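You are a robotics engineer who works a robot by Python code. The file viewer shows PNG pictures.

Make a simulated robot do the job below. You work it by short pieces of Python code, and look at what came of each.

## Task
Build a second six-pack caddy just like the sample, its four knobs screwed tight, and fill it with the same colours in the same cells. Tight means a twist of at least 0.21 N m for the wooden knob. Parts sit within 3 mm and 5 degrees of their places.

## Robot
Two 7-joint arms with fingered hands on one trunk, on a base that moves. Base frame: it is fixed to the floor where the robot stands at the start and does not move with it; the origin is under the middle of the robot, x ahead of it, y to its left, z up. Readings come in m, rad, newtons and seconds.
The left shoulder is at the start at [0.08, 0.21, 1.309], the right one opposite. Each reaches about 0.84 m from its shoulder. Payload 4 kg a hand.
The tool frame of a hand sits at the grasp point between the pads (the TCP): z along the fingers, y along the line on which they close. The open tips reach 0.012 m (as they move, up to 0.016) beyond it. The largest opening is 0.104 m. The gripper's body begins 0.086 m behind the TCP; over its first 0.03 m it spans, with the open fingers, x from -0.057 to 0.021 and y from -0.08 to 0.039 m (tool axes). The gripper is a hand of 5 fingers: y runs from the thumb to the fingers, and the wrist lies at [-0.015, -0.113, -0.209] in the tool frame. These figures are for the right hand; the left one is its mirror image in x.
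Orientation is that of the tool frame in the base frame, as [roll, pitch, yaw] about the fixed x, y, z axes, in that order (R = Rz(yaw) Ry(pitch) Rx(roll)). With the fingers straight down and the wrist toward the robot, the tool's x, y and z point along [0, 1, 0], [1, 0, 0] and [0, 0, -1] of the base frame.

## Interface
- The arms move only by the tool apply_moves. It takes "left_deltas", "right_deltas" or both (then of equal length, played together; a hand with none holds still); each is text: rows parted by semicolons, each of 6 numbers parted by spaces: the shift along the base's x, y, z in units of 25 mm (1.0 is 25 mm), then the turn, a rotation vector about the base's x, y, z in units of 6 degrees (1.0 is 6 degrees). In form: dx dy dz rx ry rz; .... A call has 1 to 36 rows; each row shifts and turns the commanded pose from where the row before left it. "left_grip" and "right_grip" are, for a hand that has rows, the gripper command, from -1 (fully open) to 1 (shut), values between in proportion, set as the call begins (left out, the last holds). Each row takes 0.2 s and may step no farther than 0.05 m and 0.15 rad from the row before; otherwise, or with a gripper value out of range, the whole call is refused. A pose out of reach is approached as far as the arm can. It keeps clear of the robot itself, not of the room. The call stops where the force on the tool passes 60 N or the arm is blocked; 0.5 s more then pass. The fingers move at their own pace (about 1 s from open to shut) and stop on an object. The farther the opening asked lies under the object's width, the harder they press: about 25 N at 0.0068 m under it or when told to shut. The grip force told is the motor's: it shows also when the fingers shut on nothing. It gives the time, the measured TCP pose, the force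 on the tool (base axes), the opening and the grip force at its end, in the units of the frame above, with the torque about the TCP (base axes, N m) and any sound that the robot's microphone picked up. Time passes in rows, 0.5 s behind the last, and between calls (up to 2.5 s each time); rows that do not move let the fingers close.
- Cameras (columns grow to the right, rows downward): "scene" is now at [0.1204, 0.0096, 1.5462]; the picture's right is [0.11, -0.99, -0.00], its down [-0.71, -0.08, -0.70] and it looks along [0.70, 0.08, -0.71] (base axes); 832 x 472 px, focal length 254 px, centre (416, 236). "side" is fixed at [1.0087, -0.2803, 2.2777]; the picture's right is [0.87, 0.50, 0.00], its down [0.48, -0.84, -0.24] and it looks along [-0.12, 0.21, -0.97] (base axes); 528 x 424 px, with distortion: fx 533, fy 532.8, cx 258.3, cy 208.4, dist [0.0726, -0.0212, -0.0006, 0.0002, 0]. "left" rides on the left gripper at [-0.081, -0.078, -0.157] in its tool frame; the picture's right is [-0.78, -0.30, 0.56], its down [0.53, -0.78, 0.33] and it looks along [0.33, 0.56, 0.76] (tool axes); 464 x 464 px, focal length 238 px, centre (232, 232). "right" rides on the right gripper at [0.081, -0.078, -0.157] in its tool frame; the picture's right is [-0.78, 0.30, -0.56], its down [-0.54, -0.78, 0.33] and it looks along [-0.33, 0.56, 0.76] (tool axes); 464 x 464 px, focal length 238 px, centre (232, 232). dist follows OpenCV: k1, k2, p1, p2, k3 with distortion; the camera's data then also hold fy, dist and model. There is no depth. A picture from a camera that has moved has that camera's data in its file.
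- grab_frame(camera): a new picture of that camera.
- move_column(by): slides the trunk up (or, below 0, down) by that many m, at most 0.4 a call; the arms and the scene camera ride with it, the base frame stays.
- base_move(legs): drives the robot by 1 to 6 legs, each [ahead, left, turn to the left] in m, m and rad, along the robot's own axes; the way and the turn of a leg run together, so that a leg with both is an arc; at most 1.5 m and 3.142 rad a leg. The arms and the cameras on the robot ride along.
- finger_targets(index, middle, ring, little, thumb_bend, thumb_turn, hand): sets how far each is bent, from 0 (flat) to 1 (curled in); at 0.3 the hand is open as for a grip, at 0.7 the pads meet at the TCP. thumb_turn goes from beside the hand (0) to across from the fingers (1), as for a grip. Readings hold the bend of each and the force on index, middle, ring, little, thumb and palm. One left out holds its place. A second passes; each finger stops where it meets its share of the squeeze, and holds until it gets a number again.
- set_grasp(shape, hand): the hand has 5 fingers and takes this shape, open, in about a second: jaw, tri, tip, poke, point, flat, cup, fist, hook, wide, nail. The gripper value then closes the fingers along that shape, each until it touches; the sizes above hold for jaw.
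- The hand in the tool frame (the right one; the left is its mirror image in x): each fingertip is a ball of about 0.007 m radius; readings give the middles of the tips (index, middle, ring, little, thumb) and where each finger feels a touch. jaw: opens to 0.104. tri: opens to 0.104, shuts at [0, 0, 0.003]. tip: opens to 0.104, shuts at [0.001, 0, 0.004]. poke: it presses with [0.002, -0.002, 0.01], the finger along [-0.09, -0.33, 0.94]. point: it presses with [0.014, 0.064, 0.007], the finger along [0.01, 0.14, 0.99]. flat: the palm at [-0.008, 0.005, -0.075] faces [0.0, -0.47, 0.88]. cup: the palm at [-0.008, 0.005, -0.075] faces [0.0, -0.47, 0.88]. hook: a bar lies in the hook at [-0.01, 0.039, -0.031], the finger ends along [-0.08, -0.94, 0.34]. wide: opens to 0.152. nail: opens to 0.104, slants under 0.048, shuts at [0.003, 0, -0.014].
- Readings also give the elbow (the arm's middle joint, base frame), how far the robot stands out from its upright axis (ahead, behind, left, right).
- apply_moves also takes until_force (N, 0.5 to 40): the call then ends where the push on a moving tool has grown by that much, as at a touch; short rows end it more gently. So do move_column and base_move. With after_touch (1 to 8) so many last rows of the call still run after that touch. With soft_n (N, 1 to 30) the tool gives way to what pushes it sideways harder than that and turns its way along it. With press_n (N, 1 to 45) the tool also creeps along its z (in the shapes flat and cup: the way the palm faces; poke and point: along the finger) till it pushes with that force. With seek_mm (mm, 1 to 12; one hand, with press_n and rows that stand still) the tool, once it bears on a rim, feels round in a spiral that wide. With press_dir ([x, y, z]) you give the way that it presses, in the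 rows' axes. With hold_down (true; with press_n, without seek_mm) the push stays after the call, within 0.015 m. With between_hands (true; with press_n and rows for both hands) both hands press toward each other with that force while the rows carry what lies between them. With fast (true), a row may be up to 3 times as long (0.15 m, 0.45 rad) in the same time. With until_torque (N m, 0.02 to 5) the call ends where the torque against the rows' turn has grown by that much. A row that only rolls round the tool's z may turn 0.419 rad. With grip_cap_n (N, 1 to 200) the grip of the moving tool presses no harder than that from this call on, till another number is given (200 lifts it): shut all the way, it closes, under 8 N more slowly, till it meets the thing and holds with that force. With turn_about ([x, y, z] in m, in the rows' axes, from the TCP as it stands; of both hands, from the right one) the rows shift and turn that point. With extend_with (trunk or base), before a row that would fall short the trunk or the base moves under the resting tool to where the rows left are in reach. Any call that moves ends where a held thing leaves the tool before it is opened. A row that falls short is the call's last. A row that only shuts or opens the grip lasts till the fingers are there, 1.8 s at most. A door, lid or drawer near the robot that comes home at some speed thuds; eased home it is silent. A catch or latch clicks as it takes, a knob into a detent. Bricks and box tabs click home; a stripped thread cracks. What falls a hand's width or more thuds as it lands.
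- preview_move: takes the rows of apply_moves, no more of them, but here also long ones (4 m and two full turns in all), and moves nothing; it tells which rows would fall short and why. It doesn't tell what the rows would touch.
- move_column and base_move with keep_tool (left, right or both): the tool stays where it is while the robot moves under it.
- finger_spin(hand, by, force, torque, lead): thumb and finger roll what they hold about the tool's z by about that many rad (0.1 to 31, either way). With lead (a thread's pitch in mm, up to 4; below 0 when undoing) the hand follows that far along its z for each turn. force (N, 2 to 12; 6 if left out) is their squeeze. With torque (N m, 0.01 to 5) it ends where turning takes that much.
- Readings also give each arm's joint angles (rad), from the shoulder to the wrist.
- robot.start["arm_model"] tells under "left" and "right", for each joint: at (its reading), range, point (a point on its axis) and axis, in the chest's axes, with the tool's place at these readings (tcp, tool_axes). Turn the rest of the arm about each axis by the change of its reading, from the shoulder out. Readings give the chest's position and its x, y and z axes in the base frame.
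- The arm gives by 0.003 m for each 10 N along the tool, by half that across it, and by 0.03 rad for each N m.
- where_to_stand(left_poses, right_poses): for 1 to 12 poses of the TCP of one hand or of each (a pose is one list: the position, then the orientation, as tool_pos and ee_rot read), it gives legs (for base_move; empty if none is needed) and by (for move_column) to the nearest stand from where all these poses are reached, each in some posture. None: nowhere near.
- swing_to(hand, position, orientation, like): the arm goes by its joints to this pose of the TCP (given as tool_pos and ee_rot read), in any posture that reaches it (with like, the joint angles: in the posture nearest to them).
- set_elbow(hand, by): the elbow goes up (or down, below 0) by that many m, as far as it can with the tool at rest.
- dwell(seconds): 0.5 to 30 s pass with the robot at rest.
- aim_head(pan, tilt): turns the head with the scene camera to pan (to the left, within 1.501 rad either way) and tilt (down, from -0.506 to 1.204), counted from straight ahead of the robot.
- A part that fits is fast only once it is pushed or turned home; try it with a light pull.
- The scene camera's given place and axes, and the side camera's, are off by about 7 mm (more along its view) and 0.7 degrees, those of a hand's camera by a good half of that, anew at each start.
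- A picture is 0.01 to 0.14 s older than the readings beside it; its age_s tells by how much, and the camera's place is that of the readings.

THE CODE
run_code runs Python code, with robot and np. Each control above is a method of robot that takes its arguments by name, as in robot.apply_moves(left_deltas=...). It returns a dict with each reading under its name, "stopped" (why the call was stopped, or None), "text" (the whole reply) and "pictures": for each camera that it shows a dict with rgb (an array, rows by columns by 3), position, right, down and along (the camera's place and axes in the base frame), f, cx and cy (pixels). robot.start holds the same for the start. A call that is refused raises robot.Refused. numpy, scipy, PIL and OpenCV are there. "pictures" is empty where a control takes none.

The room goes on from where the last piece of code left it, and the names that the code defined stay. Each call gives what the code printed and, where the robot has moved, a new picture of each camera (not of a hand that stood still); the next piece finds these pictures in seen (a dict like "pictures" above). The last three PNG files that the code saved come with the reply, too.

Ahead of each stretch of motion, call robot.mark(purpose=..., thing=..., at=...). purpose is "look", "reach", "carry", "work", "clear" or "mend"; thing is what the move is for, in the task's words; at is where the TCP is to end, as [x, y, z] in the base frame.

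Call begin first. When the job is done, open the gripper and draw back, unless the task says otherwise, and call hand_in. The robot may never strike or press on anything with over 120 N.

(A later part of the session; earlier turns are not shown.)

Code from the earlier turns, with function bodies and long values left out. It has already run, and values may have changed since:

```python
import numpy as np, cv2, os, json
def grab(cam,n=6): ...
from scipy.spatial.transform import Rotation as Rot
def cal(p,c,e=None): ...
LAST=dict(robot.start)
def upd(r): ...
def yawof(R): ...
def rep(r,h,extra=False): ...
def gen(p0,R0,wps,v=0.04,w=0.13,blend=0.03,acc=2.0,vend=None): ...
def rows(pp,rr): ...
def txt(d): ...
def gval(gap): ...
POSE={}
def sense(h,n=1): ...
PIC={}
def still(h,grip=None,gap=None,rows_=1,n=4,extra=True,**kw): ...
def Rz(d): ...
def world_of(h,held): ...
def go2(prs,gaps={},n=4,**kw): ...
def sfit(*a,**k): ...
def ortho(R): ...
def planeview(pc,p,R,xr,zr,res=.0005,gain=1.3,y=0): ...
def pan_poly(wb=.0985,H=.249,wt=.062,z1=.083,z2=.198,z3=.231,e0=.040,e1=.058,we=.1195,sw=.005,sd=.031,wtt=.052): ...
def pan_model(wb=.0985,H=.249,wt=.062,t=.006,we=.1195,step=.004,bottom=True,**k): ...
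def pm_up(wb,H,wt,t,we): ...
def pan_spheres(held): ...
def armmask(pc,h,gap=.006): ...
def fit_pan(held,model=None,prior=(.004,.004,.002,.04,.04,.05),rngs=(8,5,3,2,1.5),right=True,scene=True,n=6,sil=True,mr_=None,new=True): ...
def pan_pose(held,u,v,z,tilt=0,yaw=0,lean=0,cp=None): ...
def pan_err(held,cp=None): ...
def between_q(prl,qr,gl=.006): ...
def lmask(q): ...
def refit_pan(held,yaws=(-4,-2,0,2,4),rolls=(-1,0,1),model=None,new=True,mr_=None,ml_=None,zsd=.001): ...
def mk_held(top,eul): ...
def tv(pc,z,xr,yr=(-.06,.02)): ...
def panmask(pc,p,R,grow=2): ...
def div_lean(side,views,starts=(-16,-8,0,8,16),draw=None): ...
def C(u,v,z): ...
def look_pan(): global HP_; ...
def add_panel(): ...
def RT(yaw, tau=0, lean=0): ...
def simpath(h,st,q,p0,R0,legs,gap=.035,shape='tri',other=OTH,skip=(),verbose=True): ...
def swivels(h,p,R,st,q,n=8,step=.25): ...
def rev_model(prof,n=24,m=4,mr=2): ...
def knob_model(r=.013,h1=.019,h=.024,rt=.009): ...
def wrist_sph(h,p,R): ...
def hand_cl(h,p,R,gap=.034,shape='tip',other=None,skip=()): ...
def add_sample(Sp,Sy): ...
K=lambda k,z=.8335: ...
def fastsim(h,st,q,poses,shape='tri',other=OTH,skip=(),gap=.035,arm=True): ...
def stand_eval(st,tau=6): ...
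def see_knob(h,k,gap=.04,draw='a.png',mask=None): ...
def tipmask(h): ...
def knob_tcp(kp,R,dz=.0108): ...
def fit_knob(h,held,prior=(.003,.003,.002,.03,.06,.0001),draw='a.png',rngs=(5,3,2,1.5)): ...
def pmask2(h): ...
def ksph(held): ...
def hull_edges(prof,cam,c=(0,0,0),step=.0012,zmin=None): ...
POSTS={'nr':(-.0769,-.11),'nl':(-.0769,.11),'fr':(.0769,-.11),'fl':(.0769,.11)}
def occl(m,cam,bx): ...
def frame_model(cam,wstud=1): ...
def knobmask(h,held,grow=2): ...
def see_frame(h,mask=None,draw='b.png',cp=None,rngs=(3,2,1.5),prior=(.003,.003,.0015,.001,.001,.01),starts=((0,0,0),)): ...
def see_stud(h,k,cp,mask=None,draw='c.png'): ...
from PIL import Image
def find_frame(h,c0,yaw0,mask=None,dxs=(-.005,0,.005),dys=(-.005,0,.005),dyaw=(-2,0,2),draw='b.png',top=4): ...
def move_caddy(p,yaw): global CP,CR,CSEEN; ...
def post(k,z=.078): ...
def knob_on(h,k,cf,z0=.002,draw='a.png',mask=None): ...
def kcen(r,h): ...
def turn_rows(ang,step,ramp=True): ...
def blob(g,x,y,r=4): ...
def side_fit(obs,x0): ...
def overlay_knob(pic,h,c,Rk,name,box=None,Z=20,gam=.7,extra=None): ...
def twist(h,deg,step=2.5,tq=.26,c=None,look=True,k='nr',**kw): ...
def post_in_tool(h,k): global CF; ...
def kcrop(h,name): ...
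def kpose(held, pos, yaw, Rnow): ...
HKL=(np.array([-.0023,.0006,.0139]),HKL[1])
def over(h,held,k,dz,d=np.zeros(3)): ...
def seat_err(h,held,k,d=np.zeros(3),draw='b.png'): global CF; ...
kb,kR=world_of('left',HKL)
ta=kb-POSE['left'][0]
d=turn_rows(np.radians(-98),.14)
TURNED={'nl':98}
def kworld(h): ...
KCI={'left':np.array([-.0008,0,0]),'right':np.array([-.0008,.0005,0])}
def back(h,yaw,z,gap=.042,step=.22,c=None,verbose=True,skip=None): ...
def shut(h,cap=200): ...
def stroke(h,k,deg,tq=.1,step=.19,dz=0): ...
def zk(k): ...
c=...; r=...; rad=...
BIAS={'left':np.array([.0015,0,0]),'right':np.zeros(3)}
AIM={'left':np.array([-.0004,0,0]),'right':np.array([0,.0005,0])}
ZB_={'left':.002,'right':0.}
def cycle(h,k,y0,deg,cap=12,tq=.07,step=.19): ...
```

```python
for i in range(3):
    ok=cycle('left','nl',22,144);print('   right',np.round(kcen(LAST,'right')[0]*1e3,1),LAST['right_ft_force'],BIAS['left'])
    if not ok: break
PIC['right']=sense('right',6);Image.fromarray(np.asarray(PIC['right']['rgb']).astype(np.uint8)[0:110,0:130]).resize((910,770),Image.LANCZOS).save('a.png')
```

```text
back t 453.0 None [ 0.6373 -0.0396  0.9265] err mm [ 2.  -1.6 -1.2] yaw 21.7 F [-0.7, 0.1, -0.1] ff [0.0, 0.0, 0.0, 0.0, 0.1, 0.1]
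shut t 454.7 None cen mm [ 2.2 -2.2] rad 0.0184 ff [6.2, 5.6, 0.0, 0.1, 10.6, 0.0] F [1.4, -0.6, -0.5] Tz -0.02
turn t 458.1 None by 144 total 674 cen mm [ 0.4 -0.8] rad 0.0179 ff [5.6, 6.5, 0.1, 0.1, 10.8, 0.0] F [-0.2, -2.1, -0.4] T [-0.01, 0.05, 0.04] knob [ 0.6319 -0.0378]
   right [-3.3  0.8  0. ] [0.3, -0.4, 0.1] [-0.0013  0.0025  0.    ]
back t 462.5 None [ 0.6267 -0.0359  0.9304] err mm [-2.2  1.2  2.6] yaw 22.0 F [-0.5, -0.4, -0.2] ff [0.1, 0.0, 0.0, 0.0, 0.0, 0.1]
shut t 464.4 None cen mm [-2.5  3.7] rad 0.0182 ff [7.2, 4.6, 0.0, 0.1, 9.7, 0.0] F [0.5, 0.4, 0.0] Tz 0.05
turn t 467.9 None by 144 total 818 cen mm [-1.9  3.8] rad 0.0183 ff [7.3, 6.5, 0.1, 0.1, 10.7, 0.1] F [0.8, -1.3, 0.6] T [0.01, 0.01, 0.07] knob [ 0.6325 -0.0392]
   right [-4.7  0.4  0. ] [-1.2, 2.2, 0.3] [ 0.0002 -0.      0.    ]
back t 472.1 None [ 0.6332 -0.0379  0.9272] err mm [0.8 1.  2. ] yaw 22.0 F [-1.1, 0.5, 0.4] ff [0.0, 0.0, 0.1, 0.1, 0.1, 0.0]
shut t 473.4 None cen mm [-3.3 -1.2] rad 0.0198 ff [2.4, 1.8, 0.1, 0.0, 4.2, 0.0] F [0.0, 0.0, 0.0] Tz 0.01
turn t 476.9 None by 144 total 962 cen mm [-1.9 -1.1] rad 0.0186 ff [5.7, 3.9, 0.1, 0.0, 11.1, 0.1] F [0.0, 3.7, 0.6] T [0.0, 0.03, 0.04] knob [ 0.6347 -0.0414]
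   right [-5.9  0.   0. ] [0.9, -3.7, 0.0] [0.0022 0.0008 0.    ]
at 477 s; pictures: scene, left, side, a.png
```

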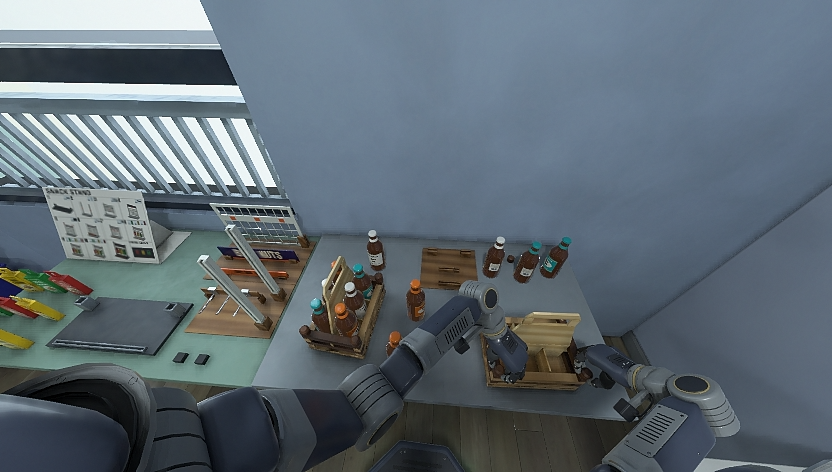

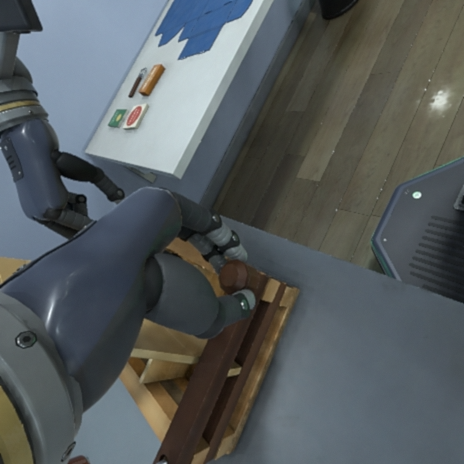

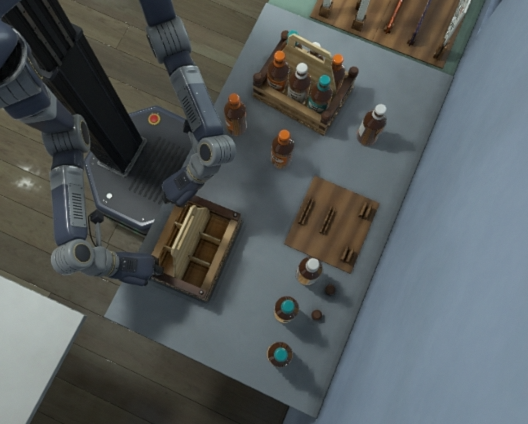

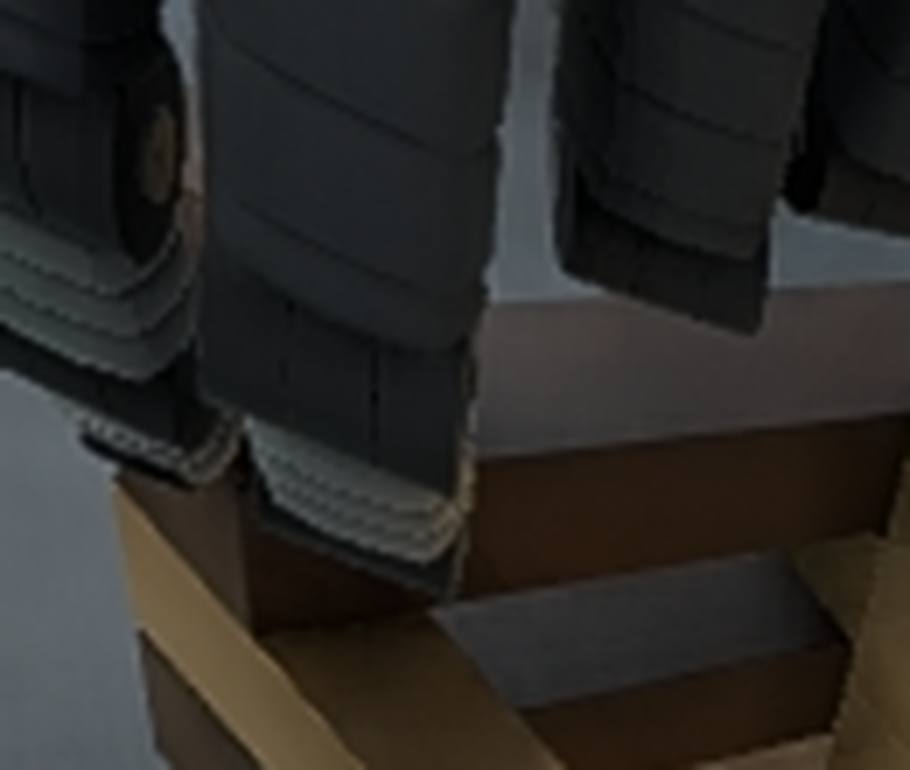

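```python
def recentre(h,yaw=None,z=.9103+.0152,aim=None,gap=.036):
    c=kworld(h);p,R=POSE[h];R1=RT(yawof(R) if yaw is None else yaw);tp=np.array([c[0],c[1],z])-R1@(AIM[h] if aim is None else aim)
    d=np.vstack([np.zeros((2,6)),rows(*gen(p,R,[(tp,R1)],v=.005,w=.14,acc=1))])
    r=upd(robot.apply_moves(**{h+'_deltas':txt(d),h+'_grip':gval(gap)}));POSE.clear();PIC[h]=sense(h,4);print('recentre t',r['t'],r['stopped'],POSE[h][0],'err mm',np.round((POSE[h][0]-tp)*1e3,1),'yaw %.1f'%yawof(POSE[h][1]));return r
def cycle(h,k,y0,deg,cap=12,tq=.07,step=.19,pic=None):
    KCI[h]=AIM[h]+BIAS[h];z=zk(k)
    r=back(h,y0,z+.0005)
    if pic: pic()
    if r['stopped']: return False
    r,c,rad=shut(h,cap);BIAS[h]=np.clip(BIAS[h]+.2*(AIM[h]-c),-.003,.003)
    if r['stopped'] or abs(c[0]-AIM[h][0])>.004 or abs(c[1])>.005 or not .0165<rad<.0208: print('off centre');return False
    r,c,rad=stroke(h,k,deg,tq=tq,step=step)
    return (not r['stopped']) and abs(c[0])<.006
BIAS['left']=np.array([.0007,.0008,0])
r=recentre('right');r,c,rad=shut('right',12)
def pic_r():
    PIC['right']=sense('right',6);Image.fromarray(np.asarray(PIC['right']['rgb']).astype(np.uint8)[0:110,0:130]).resize((910,770),Image.LANCZOS).save('a.png')
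ok=cycle('left','nl',22,144,step=.14,pic=pic_r);print('   right',np.round(kcen(LAST,'right')[0]*1e3,1),LAST['right_ft_force'])
```

```text
recentre t 478.9 None [ 0.6641 -0.2597  0.9264] err mm [-0.5  0.2  0.9] yaw 27.2
shut t 480.4 None cen mm [-0.6 -0.2] rad 0.0180 ff [3.1, 4.4, 0.1, 0.0, 6.4, 0.0] F [1.1, 1.3, 0.5] Tz 0.03
back t 484.9 None [ 0.6344 -0.0446  0.9269] err mm [-0.  -1.5  0.5] yaw 21.8 F [0.2, -0.4, -0.2] ff [0.0, 0.1, 0.0, 0.1, 0.1, 0.0]
shut t 486.6 None cen mm [0.3 1.4] rad 0.0185 ff [5.4, 4.7, 0.0, 0.0, 10.6, 0.0] F [0.3, -0.3, 0.3] Tz 0.0
turn t 490.8 None by 144 total 1106 cen mm [0.4 1. ] rad 0.0183 ff [6.4, 6.7, 0.0, 0.0, 10.8, 0.0] F [0.3, -1.1, -0.3] T [-0.05, 0.02, 0.03] knob [ 0.6349 -0.0431]
   right [-1.9 -0.5  0. ] [0.1, 1.7, -0.2]
at 491 s; pictures: scene, right, side, a.png
```

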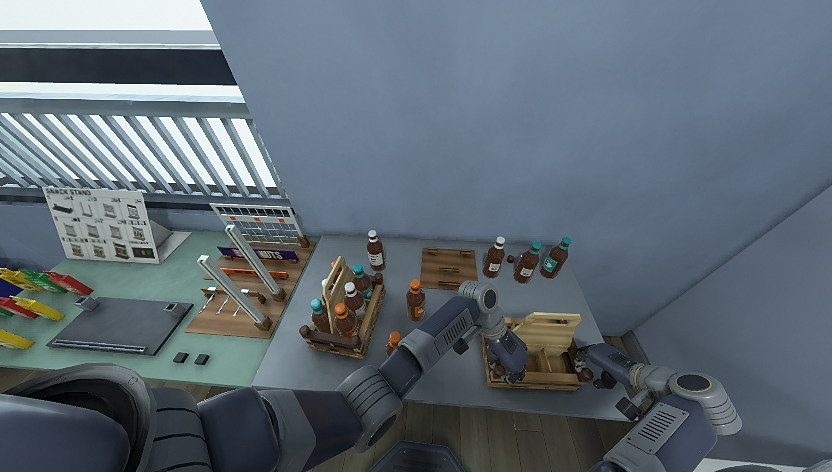

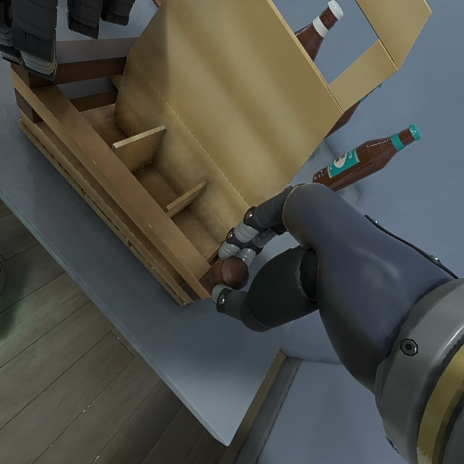

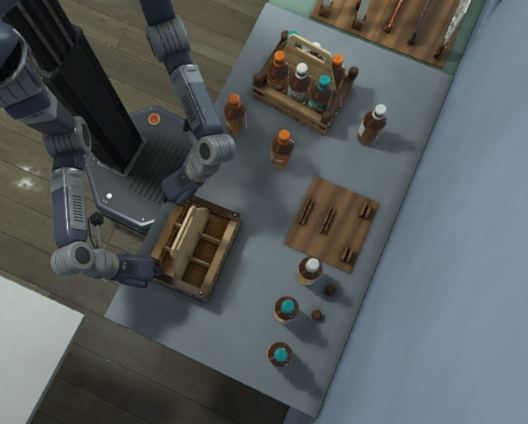

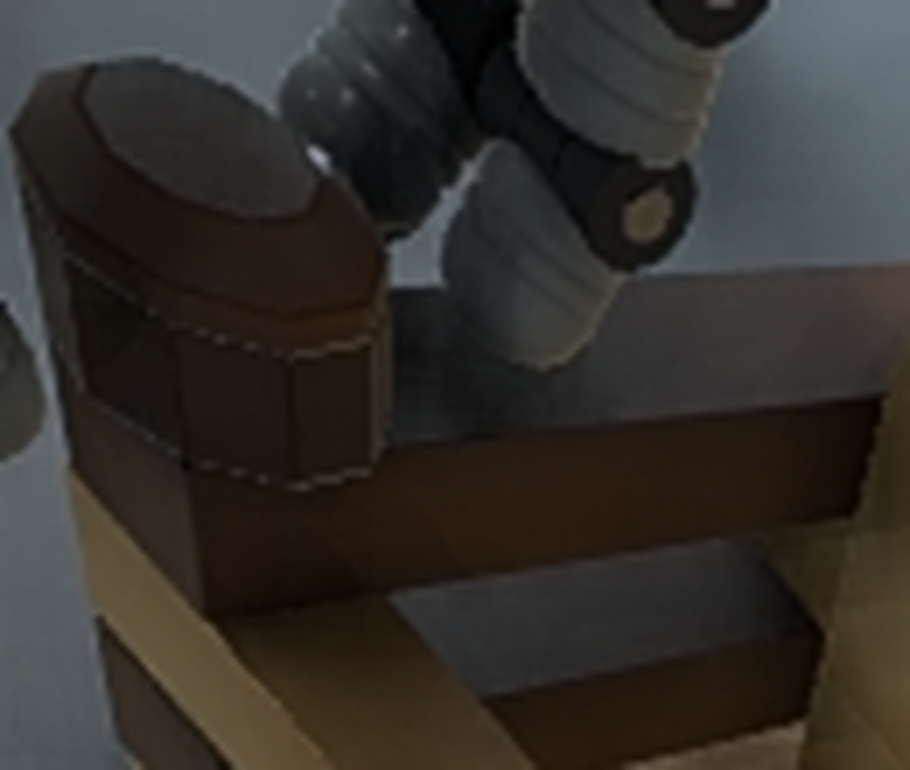

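```python
ok=cycle('left','nl',22,130,step=.1,tq=.06,pic=pic_r);print('   right',np.round(kcen(LAST,'right')[0]*1e3,1),LAST['right_ft_force'])
PIC['left']=sense('left',4);kcrop('left','b.png')
```

```text
back t 495.3 None [ 0.6364 -0.0441  0.9249] err mm [ 1.9 -0.7 -0.9] yaw 22.0 F [0.4, 0.0, 0.0] ff [0.0, 0.0, 0.1, 0.0, 0.0, 0.0]
shut t 497.0 None cen mm [-0.2 -0.8] rad 0.0190 ff [4.3, 3.9, 0.0, 0.0, 8.4, 0.0] F [-0.6, 0.4, 0.1] Tz -0.04
turn t 500.1 stopped in row 7 (left hand): the torque grew by the amount asked; the commanded pose is now the measured one by 29 total 1135 cen mm [-0.2  0.2] rad 0.0181 ff [6.1, 6.1, 0.0, 0.1, 11.1, 0.0] F [0.4, 1.2, 0.1] T [0.0, -0.02, 0.02] knob [ 0.6354 -0.0441]
   right [-0.7 -0.7  0. ] [0.3, -0.5, 0.3]
at 500 s; pictures: scene, left, side, a.png, b.png
```

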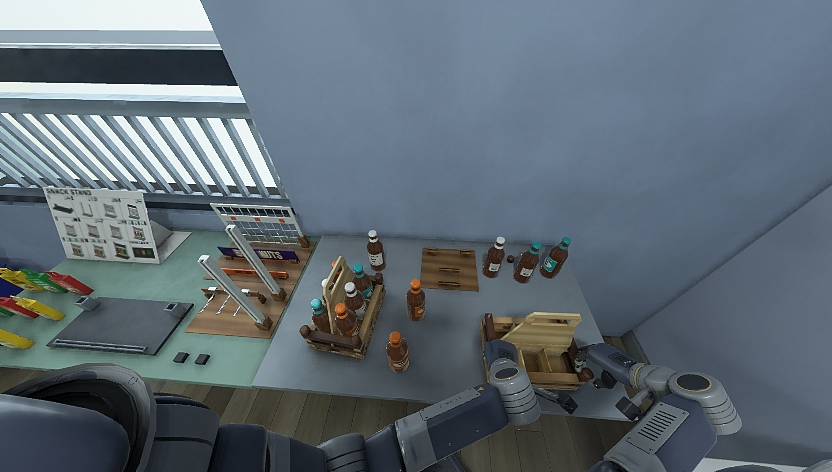

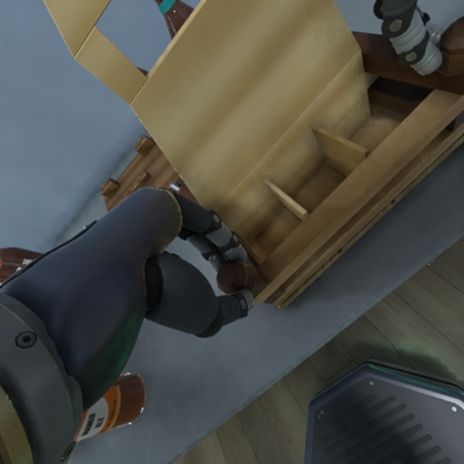

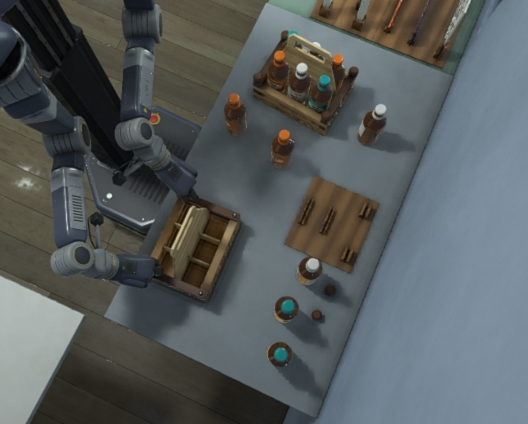

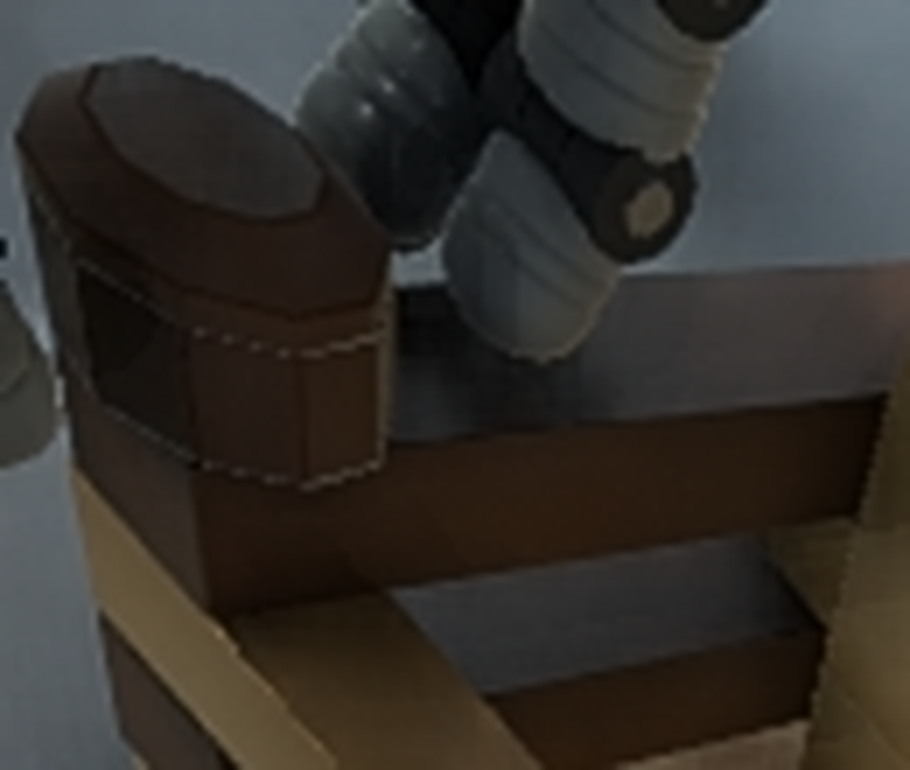

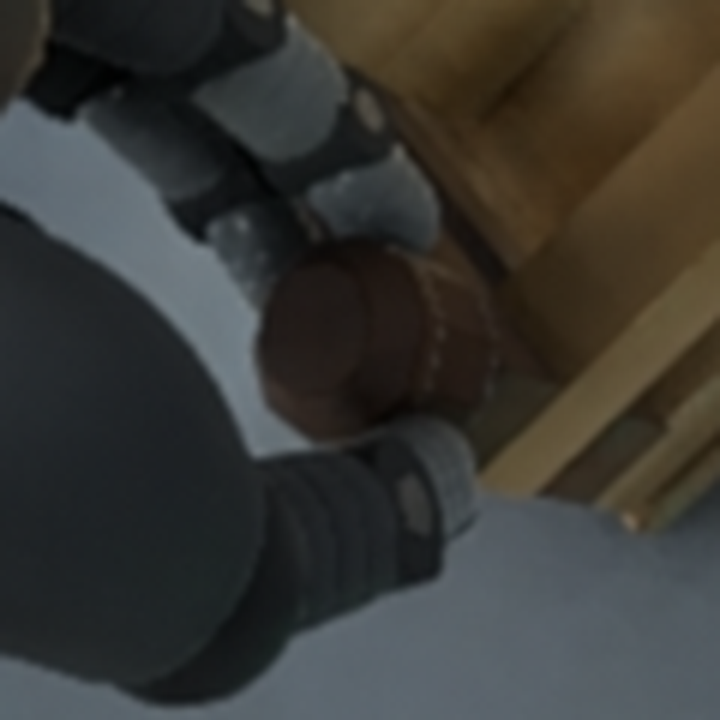

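```python
r,c,rad=shut('left',17)
r,c,rad=stroke('left','nl',100,tq=.11,step=.1);print('   right',np.round(kcen(LAST,'right')[0]*1e3,1),LAST['right_ft_force'],yawof(POSE['left'][1]))
PIC['left']=sense('left',4);kcrop('left','b.png')
```

```text
shut t 500.6 None cen mm [-1.4 -0.1] rad 0.0178 ff [9.0, 8.6, 0.0, 0.0, 15.8, 0.0] F [-0.1, 1.3, -0.1] Tz 0.05
turn t 504.4 stopped in row 12 (left hand): the torque grew by the amount asked; the commanded pose is now the measured one by 59 total 1194 cen mm [-2.  -0.2] rad 0.0180 ff [10.5, 10.6, 0.1, 0.0, 16.6, 0.0] F [0.6, 2.3, 0.2] T [-0.06, -0.05, 0.17] knob [ 0.6354 -0.043 ]
   right [-1.6 -1.   0. ] [0.5, -0.3, 0.4] -66.58682688025142
at 504 s; pictures: scene, left, side, b.png
```

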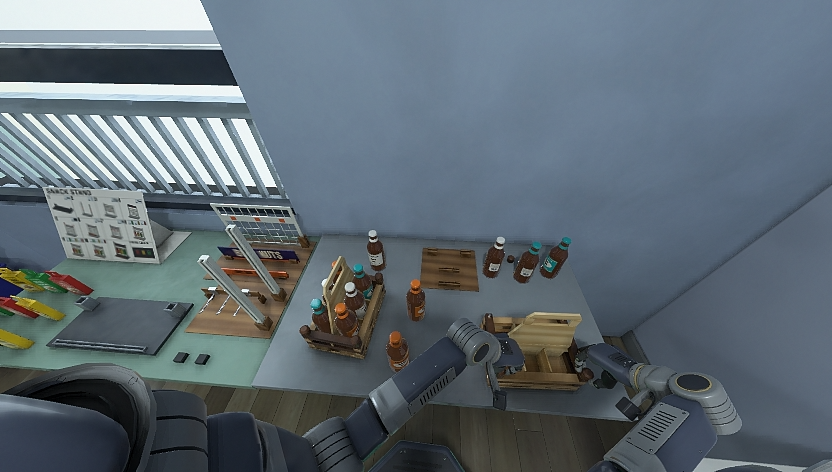

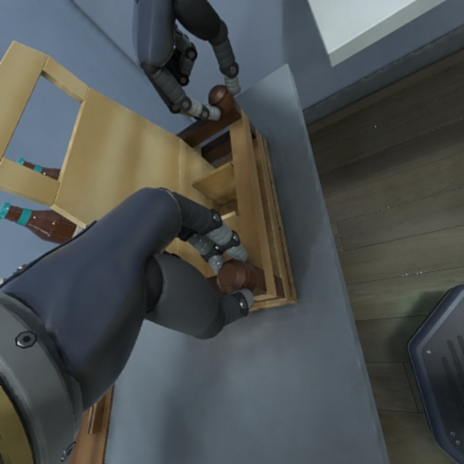

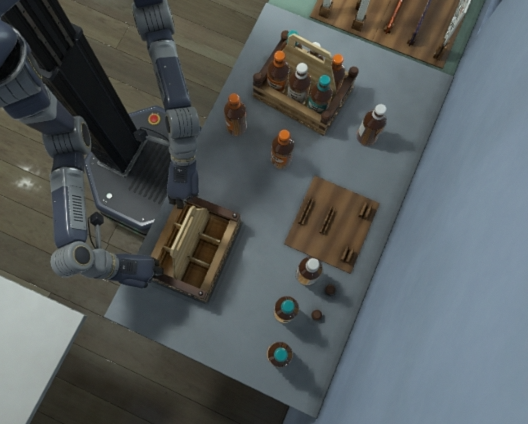

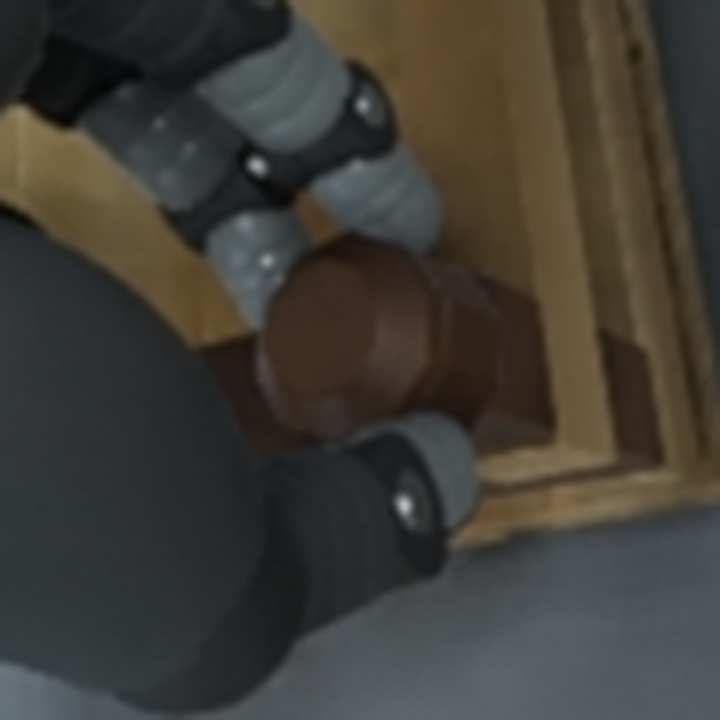

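```python
def tighten(h,k,deg,tq,step=4,cap=200):
    c=kcen(LAST,h)[0];ta=POSE[h][1]@c;y0=yawof(POSE[h][1]);d=np.vstack([np.zeros((1,6)),turn_rows(np.radians(-deg),np.radians(step),ramp=False)])
    r=upd(robot.apply_moves(**{h+'_deltas':txt(d),h+'_grip':1},grip_cap_n=cap,until_torque=tq,turn_about=[float(x) for x in ta]));POSE.clear();PIC[h]=sense(h,4);c,rad=kcen(r,h)
    dy=(y0-yawof(POSE[h][1])+20)%360-20;TURNED[k]=TURNED.get(k,0)+dy;rr=POSE[h][1]@c;F=r[h+'_ft_force']
    print('tight t',r['t'],r['stopped'],'by %.0f total %.0f'%(dy,TURNED[k]),'cen mm',np.round(c[:2]*1e3,1),'rad %.4f'%rad,'ff',r[h+'_finger forces'],'F',F,'T',r[h+'_torque'],'T on knob %.3f'%(r[h+'_torque'][2]-np.cross(rr,F)[2]),'tips',np.array(r[h+'_fingertips'])[[0,1,4]].tolist())
    for kk in r:
        if 'sound' in kk or 'heard' in kk or 'micro' in kk: print(kk,r[kk])
    return r
r=tighten('left','nl',24,.13);kcrop('left','b.png');print('   right',np.round(kcen(LAST,'right')[0]*1e3,1),LAST['right_ft_force'],LAST['right_torque'])
```

```text
tight t 506.3 None by 24 total 1218 cen mm [-2.5 -0.3] rad 0.0179 ff [14.5, 15.6, 0.0, 0.1, 25.1, 0.1] F [0.3, 3.1, 0.8] T [-0.1, -0.06, 0.26] T on knob 0.268 tips [[-0.0096, 0.0161, 0.005], [0.0093, 0.0131, 0.0027], [-0.0011, -0.0182, 0.003]]
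   right [-2.8 -0.7  0. ] [0.4, -2.2, 0.1] [-0.01, -0.04, 0.04]
at 506 s; pictures: scene, left, side, b.png
```

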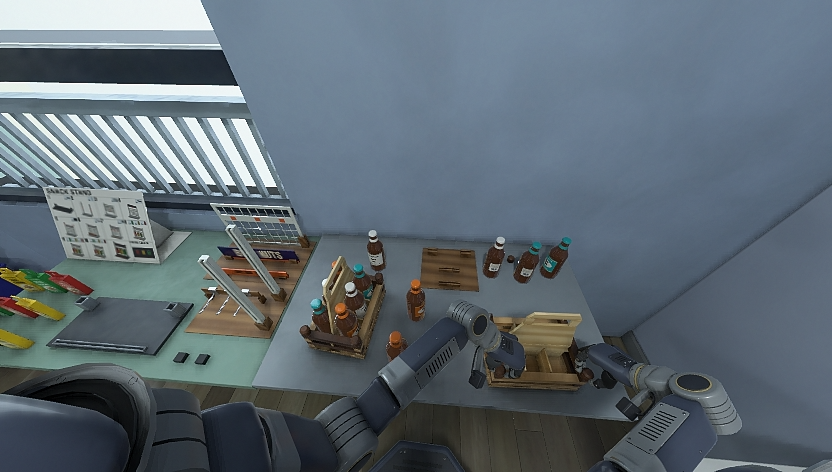

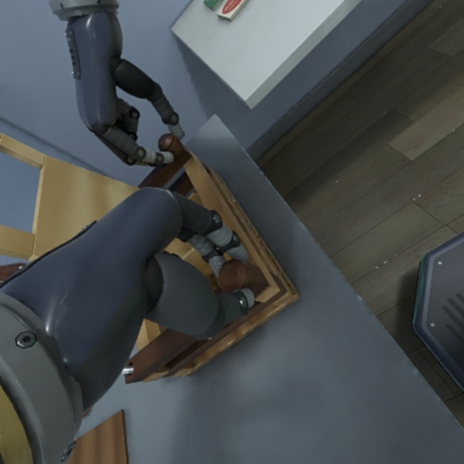

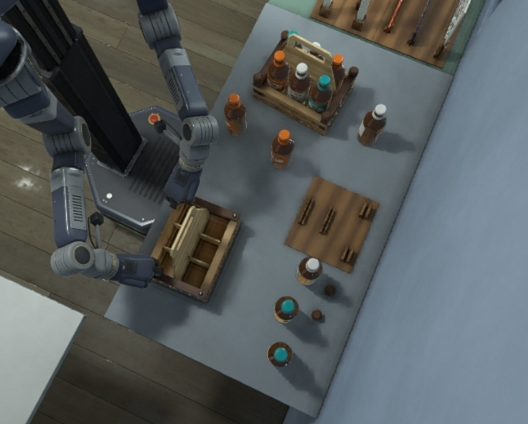

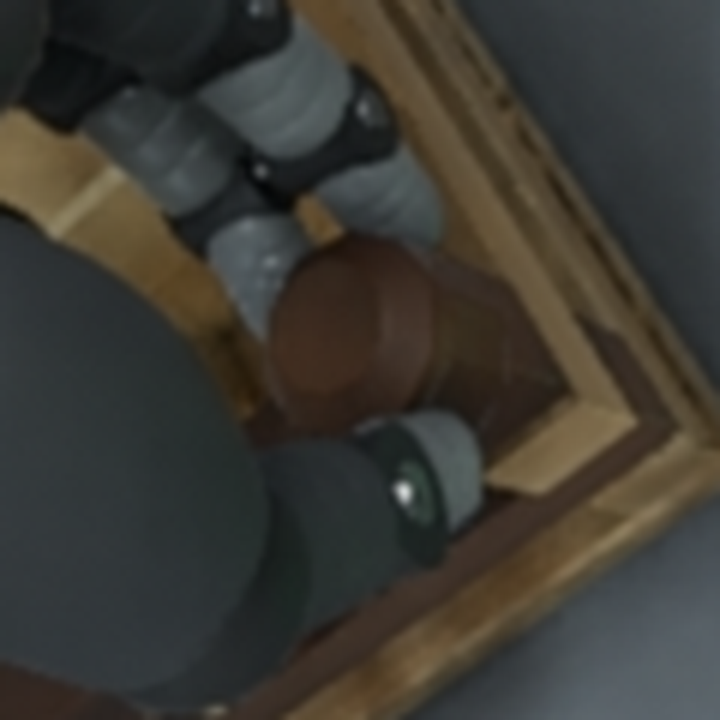

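```python
r=tighten('left','nl',13,.07,step=3.3);kcrop('left','b.png');print('   right',np.round(kcen(LAST,'right')[0]*1e3,1),LAST['right_ft_force'],LAST['right_torque'])
```

```text
tight t 507.7 None by 13 total 1230 cen mm [-1.9 -0.5] rad 0.0177 ff [14.9, 16.4, 0.0, 0.0, 25.1, 0.0] F [0.9, 1.3, -0.1] T [-0.05, -0.08, 0.29] T on knob 0.293 tips [[-0.0096, 0.0154, 0.0038], [0.0093, 0.0131, 0.0027], [-0.0011, -0.0182, 0.003]]
   right [-3.3 -1.   0. ] [0.1, -1.0, 0.0] [-0.02, 0.0, 0.03]
at 508 s; pictures: scene, left, side, b.png
```

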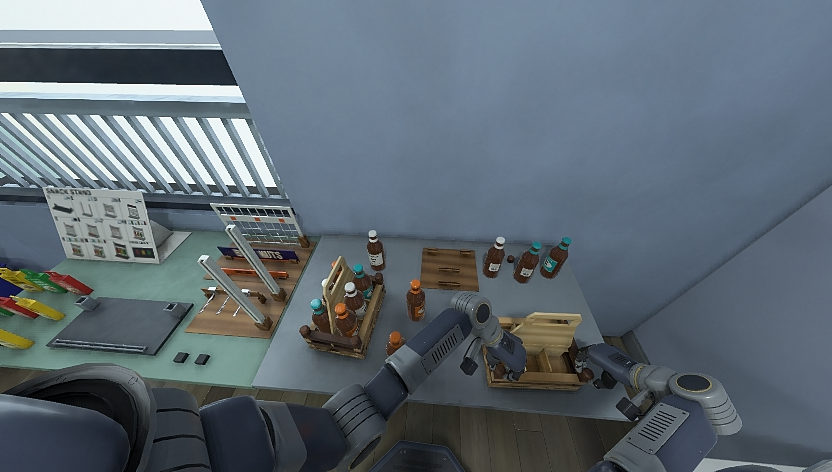

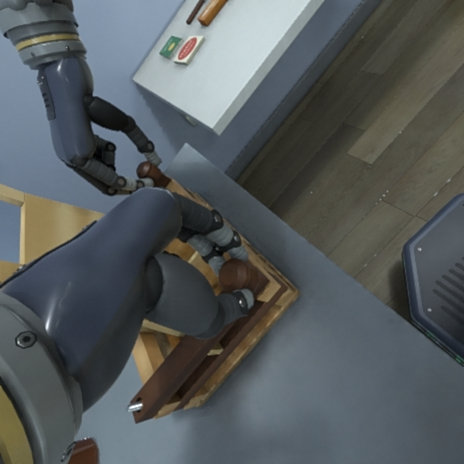

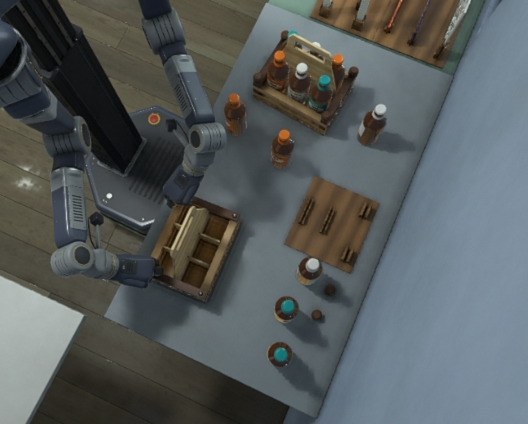

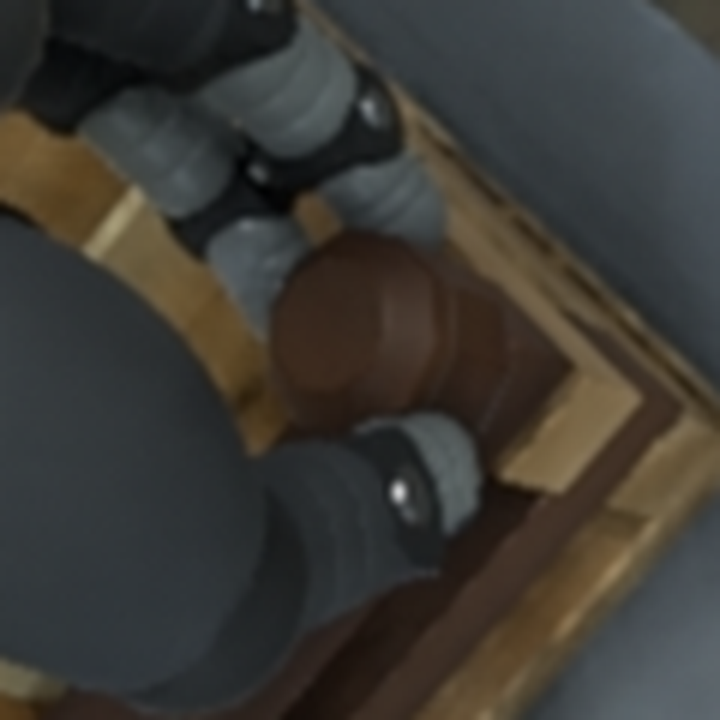

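```python
TURNED['nr']=1214;sense('right')
robot.mark(purpose='work',thing='wooden knob',at=[float(x) for x in POSE['right'][0]])
r=tighten('right','nr',26,.27,step=4.4);kcrop('right','b.png');print('   left',np.round(kcen(LAST,'left')[0]*1e3,1),LAST['left_ft_force'],LAST['left_torque'])
```

```text
tight t 509.6 None by 26 total 1240 cen mm [-4.3 -0.9] rad 0.0177 ff [19.8, 16.9, 0.1, 0.1, 27.3, 0.0] F [-3.2, 1.3, 0.4] T [0.02, -0.11, 0.29] T on knob 0.305 tips [[0.0091, 0.0107, 0.0026], [-0.0082, 0.0164, 0.0047], [-0.0067, -0.0185, 0.0023]]
   left [-2.1 -0.4  0. ] [3.2, -0.2, 0.2] [-0.1, -0.09, 0.28]
at 510 s; pictures: scene, right, side, b.png
```

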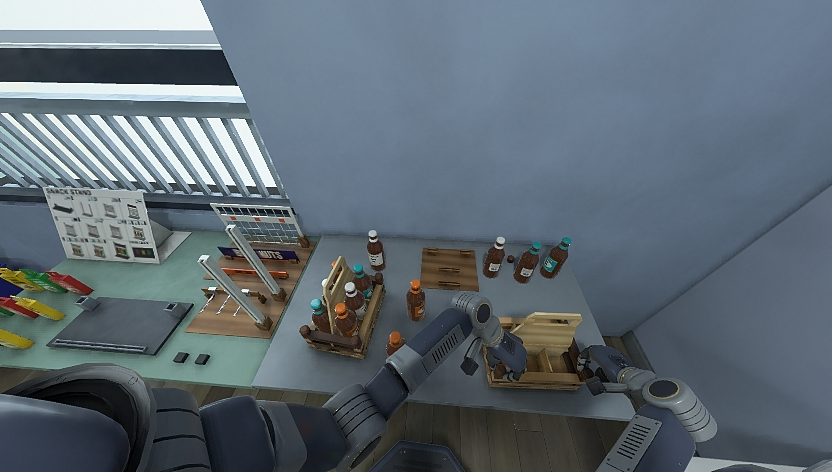

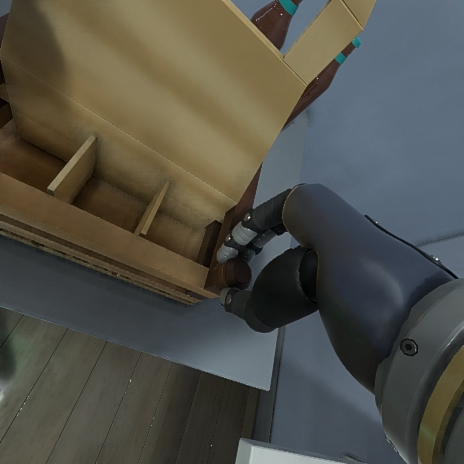

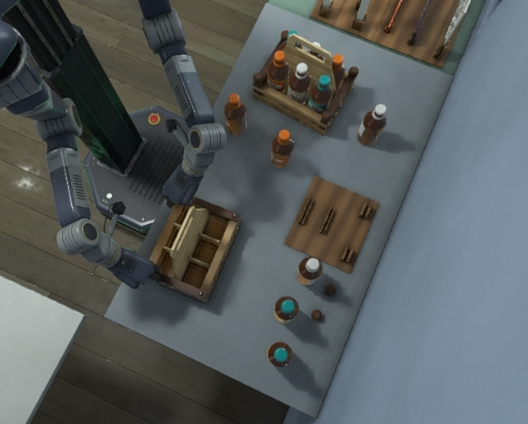

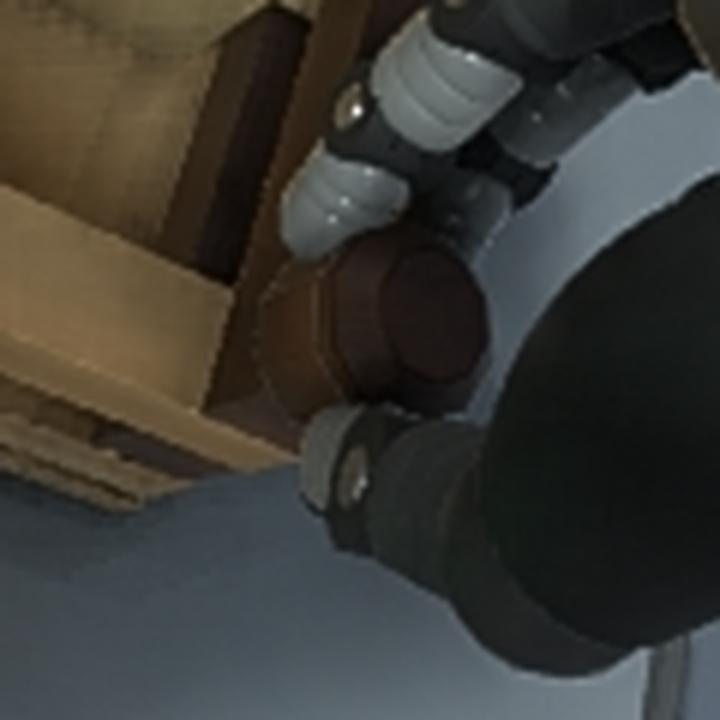

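```python
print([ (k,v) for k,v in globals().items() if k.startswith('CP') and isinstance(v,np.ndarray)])
for h in('left','right'): sense(h)
a,b=kworld('left'),kworld('right');mid=(a+b)/2;yw=np.degrees(np.arctan2(b[0]-a[0],a[1]-b[1]));cc=mid+Rz(yw)@[.0769,0,0];print(a,b,yw,cc)
sh=np.array([.730,-.108,0])-[cc[0],cc[1],0];print(sh)
prs={h:gen(*POSE[h],[(POSE[h][0]+sh,POSE[h][1])],v=.008) for h in('left','right')}
robot.mark(purpose='mend',thing='six-pack caddy',at=[float(x) for x in POSE['left'][0]+sh])
r=go2(prs);print(kcen(r,'left'),kcen(r,'right'))
a,b=kworld('left'),kworld('right');mid=(a+b)/2;yw=np.degrees(np.arctan2(b[0]-a[0],a[1]-b[1]));cc=mid+Rz(yw)@[.0769,0,0];print(a,b,yw,cc)
```

```text
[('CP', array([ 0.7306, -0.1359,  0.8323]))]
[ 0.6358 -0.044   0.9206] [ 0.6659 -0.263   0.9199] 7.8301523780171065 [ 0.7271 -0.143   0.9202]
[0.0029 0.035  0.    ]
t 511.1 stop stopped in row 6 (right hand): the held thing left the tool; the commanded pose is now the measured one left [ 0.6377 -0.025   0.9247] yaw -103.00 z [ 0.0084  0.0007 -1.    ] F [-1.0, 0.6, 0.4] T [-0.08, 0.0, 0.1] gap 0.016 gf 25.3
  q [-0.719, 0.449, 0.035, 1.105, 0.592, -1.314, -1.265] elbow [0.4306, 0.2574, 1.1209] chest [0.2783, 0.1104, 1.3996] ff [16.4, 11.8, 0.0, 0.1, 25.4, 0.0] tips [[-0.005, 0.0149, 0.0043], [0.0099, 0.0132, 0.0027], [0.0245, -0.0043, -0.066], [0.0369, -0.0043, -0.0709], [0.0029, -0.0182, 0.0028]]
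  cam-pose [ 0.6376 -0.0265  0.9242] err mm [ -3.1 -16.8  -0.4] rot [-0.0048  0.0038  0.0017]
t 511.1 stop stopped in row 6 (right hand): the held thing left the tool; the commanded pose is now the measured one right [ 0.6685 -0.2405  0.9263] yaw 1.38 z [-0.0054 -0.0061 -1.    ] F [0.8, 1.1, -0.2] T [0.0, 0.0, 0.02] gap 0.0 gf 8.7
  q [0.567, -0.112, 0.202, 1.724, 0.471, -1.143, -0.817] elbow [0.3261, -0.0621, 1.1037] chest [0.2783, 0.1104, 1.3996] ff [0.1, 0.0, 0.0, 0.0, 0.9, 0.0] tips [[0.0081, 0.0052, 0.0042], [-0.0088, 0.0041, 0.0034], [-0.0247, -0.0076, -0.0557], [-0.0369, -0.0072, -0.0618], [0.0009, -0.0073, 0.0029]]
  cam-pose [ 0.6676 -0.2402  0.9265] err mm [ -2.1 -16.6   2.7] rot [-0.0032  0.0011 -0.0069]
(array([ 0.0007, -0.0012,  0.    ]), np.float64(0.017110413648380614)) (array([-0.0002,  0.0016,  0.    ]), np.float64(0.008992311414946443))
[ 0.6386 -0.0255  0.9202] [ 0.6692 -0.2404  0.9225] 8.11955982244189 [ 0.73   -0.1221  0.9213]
at 511 s; pictures: scene, right, left, side
```

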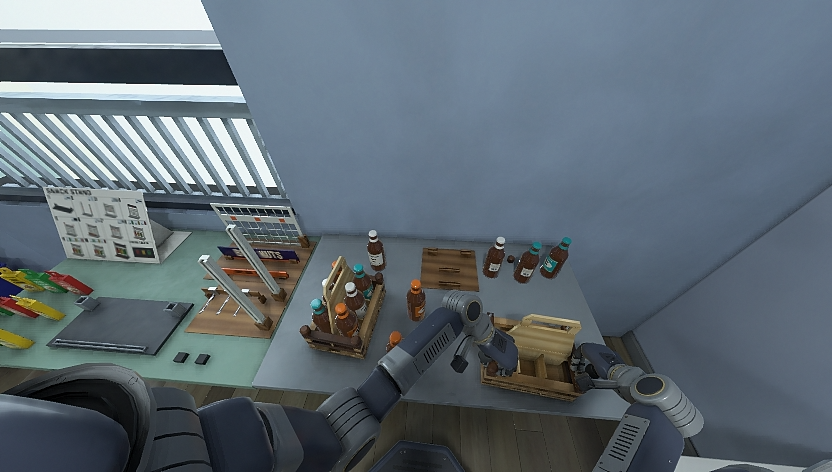

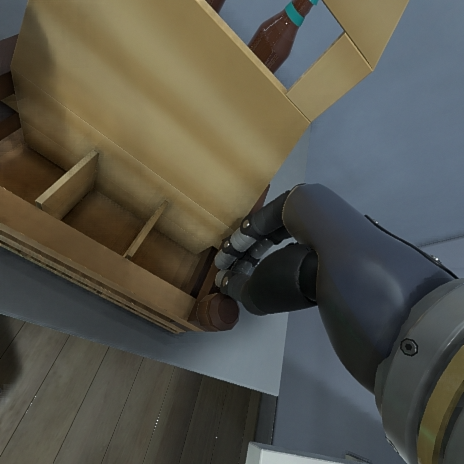

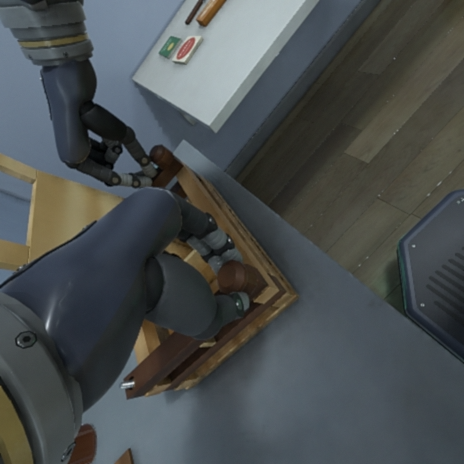

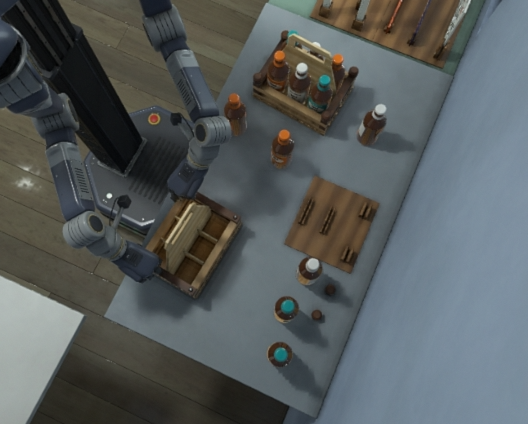

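```python
sd=grab('side',8);pcs=cal(sd,'side');g=np.asarray(sd['rgb']).astype(float).mean(2)
obs={'fl':blob(g,235,218),'fr':blob(g,191,290)};print(obs);x,res_=side_fit(obs,[.715,-.13,0]);print(x,res_)
CF=find_frame('right',x[:2],x[2],dxs=(-.002,.002),dys=(-.002,.002),dyaw=(-.7,.7))
for k in('nl','nr'): print(k,CF[0]+CF[1]@[*POSTS[k],.078])
print(kworld('left'),POSE['right'][1].T@(CF[0]+CF[1]@[*POSTS['nr'],.078]-POSE['right'][0]))
Image.fromarray(np.asarray(sd['rgb']).astype(np.uint8)[175:315,110:260]).resize((1050,980),Image.LANCZOS).save('a.png')
```

```text
{'fl': array([235., 216.]), 'fr': array([190.    , 288.7086])}
[ 0.7142 -0.134  -0.4894] [ 0.0139 -0.0241 -0.0133  0.0221]
    90 [ 0.7136 -0.1355  0.8313] [ 0.0134 -0.0474 -0.4901]
    90 [ 0.7137 -0.1359  0.8305] [-0.0004 -0.036  -0.4153]
    88 [ 0.7136 -0.1352  0.8316] [ 0.0073 -0.0651 -0.4825]
    87 [ 0.7136 -0.1349  0.8317] [ 0.0019 -0.0644 -0.5104]
frame [ 0.7138 -0.136   0.8304] [ 0.0102 -0.0902 -0.4175] scores [90]
nl [ 0.6376 -0.0254  0.9083]
nr [ 0.636  -0.2454  0.9083]
[ 0.6386 -0.0255  0.9202] [-0.0043 -0.0316  0.0184]
at 511 s; pictures: b.png, a.png
```

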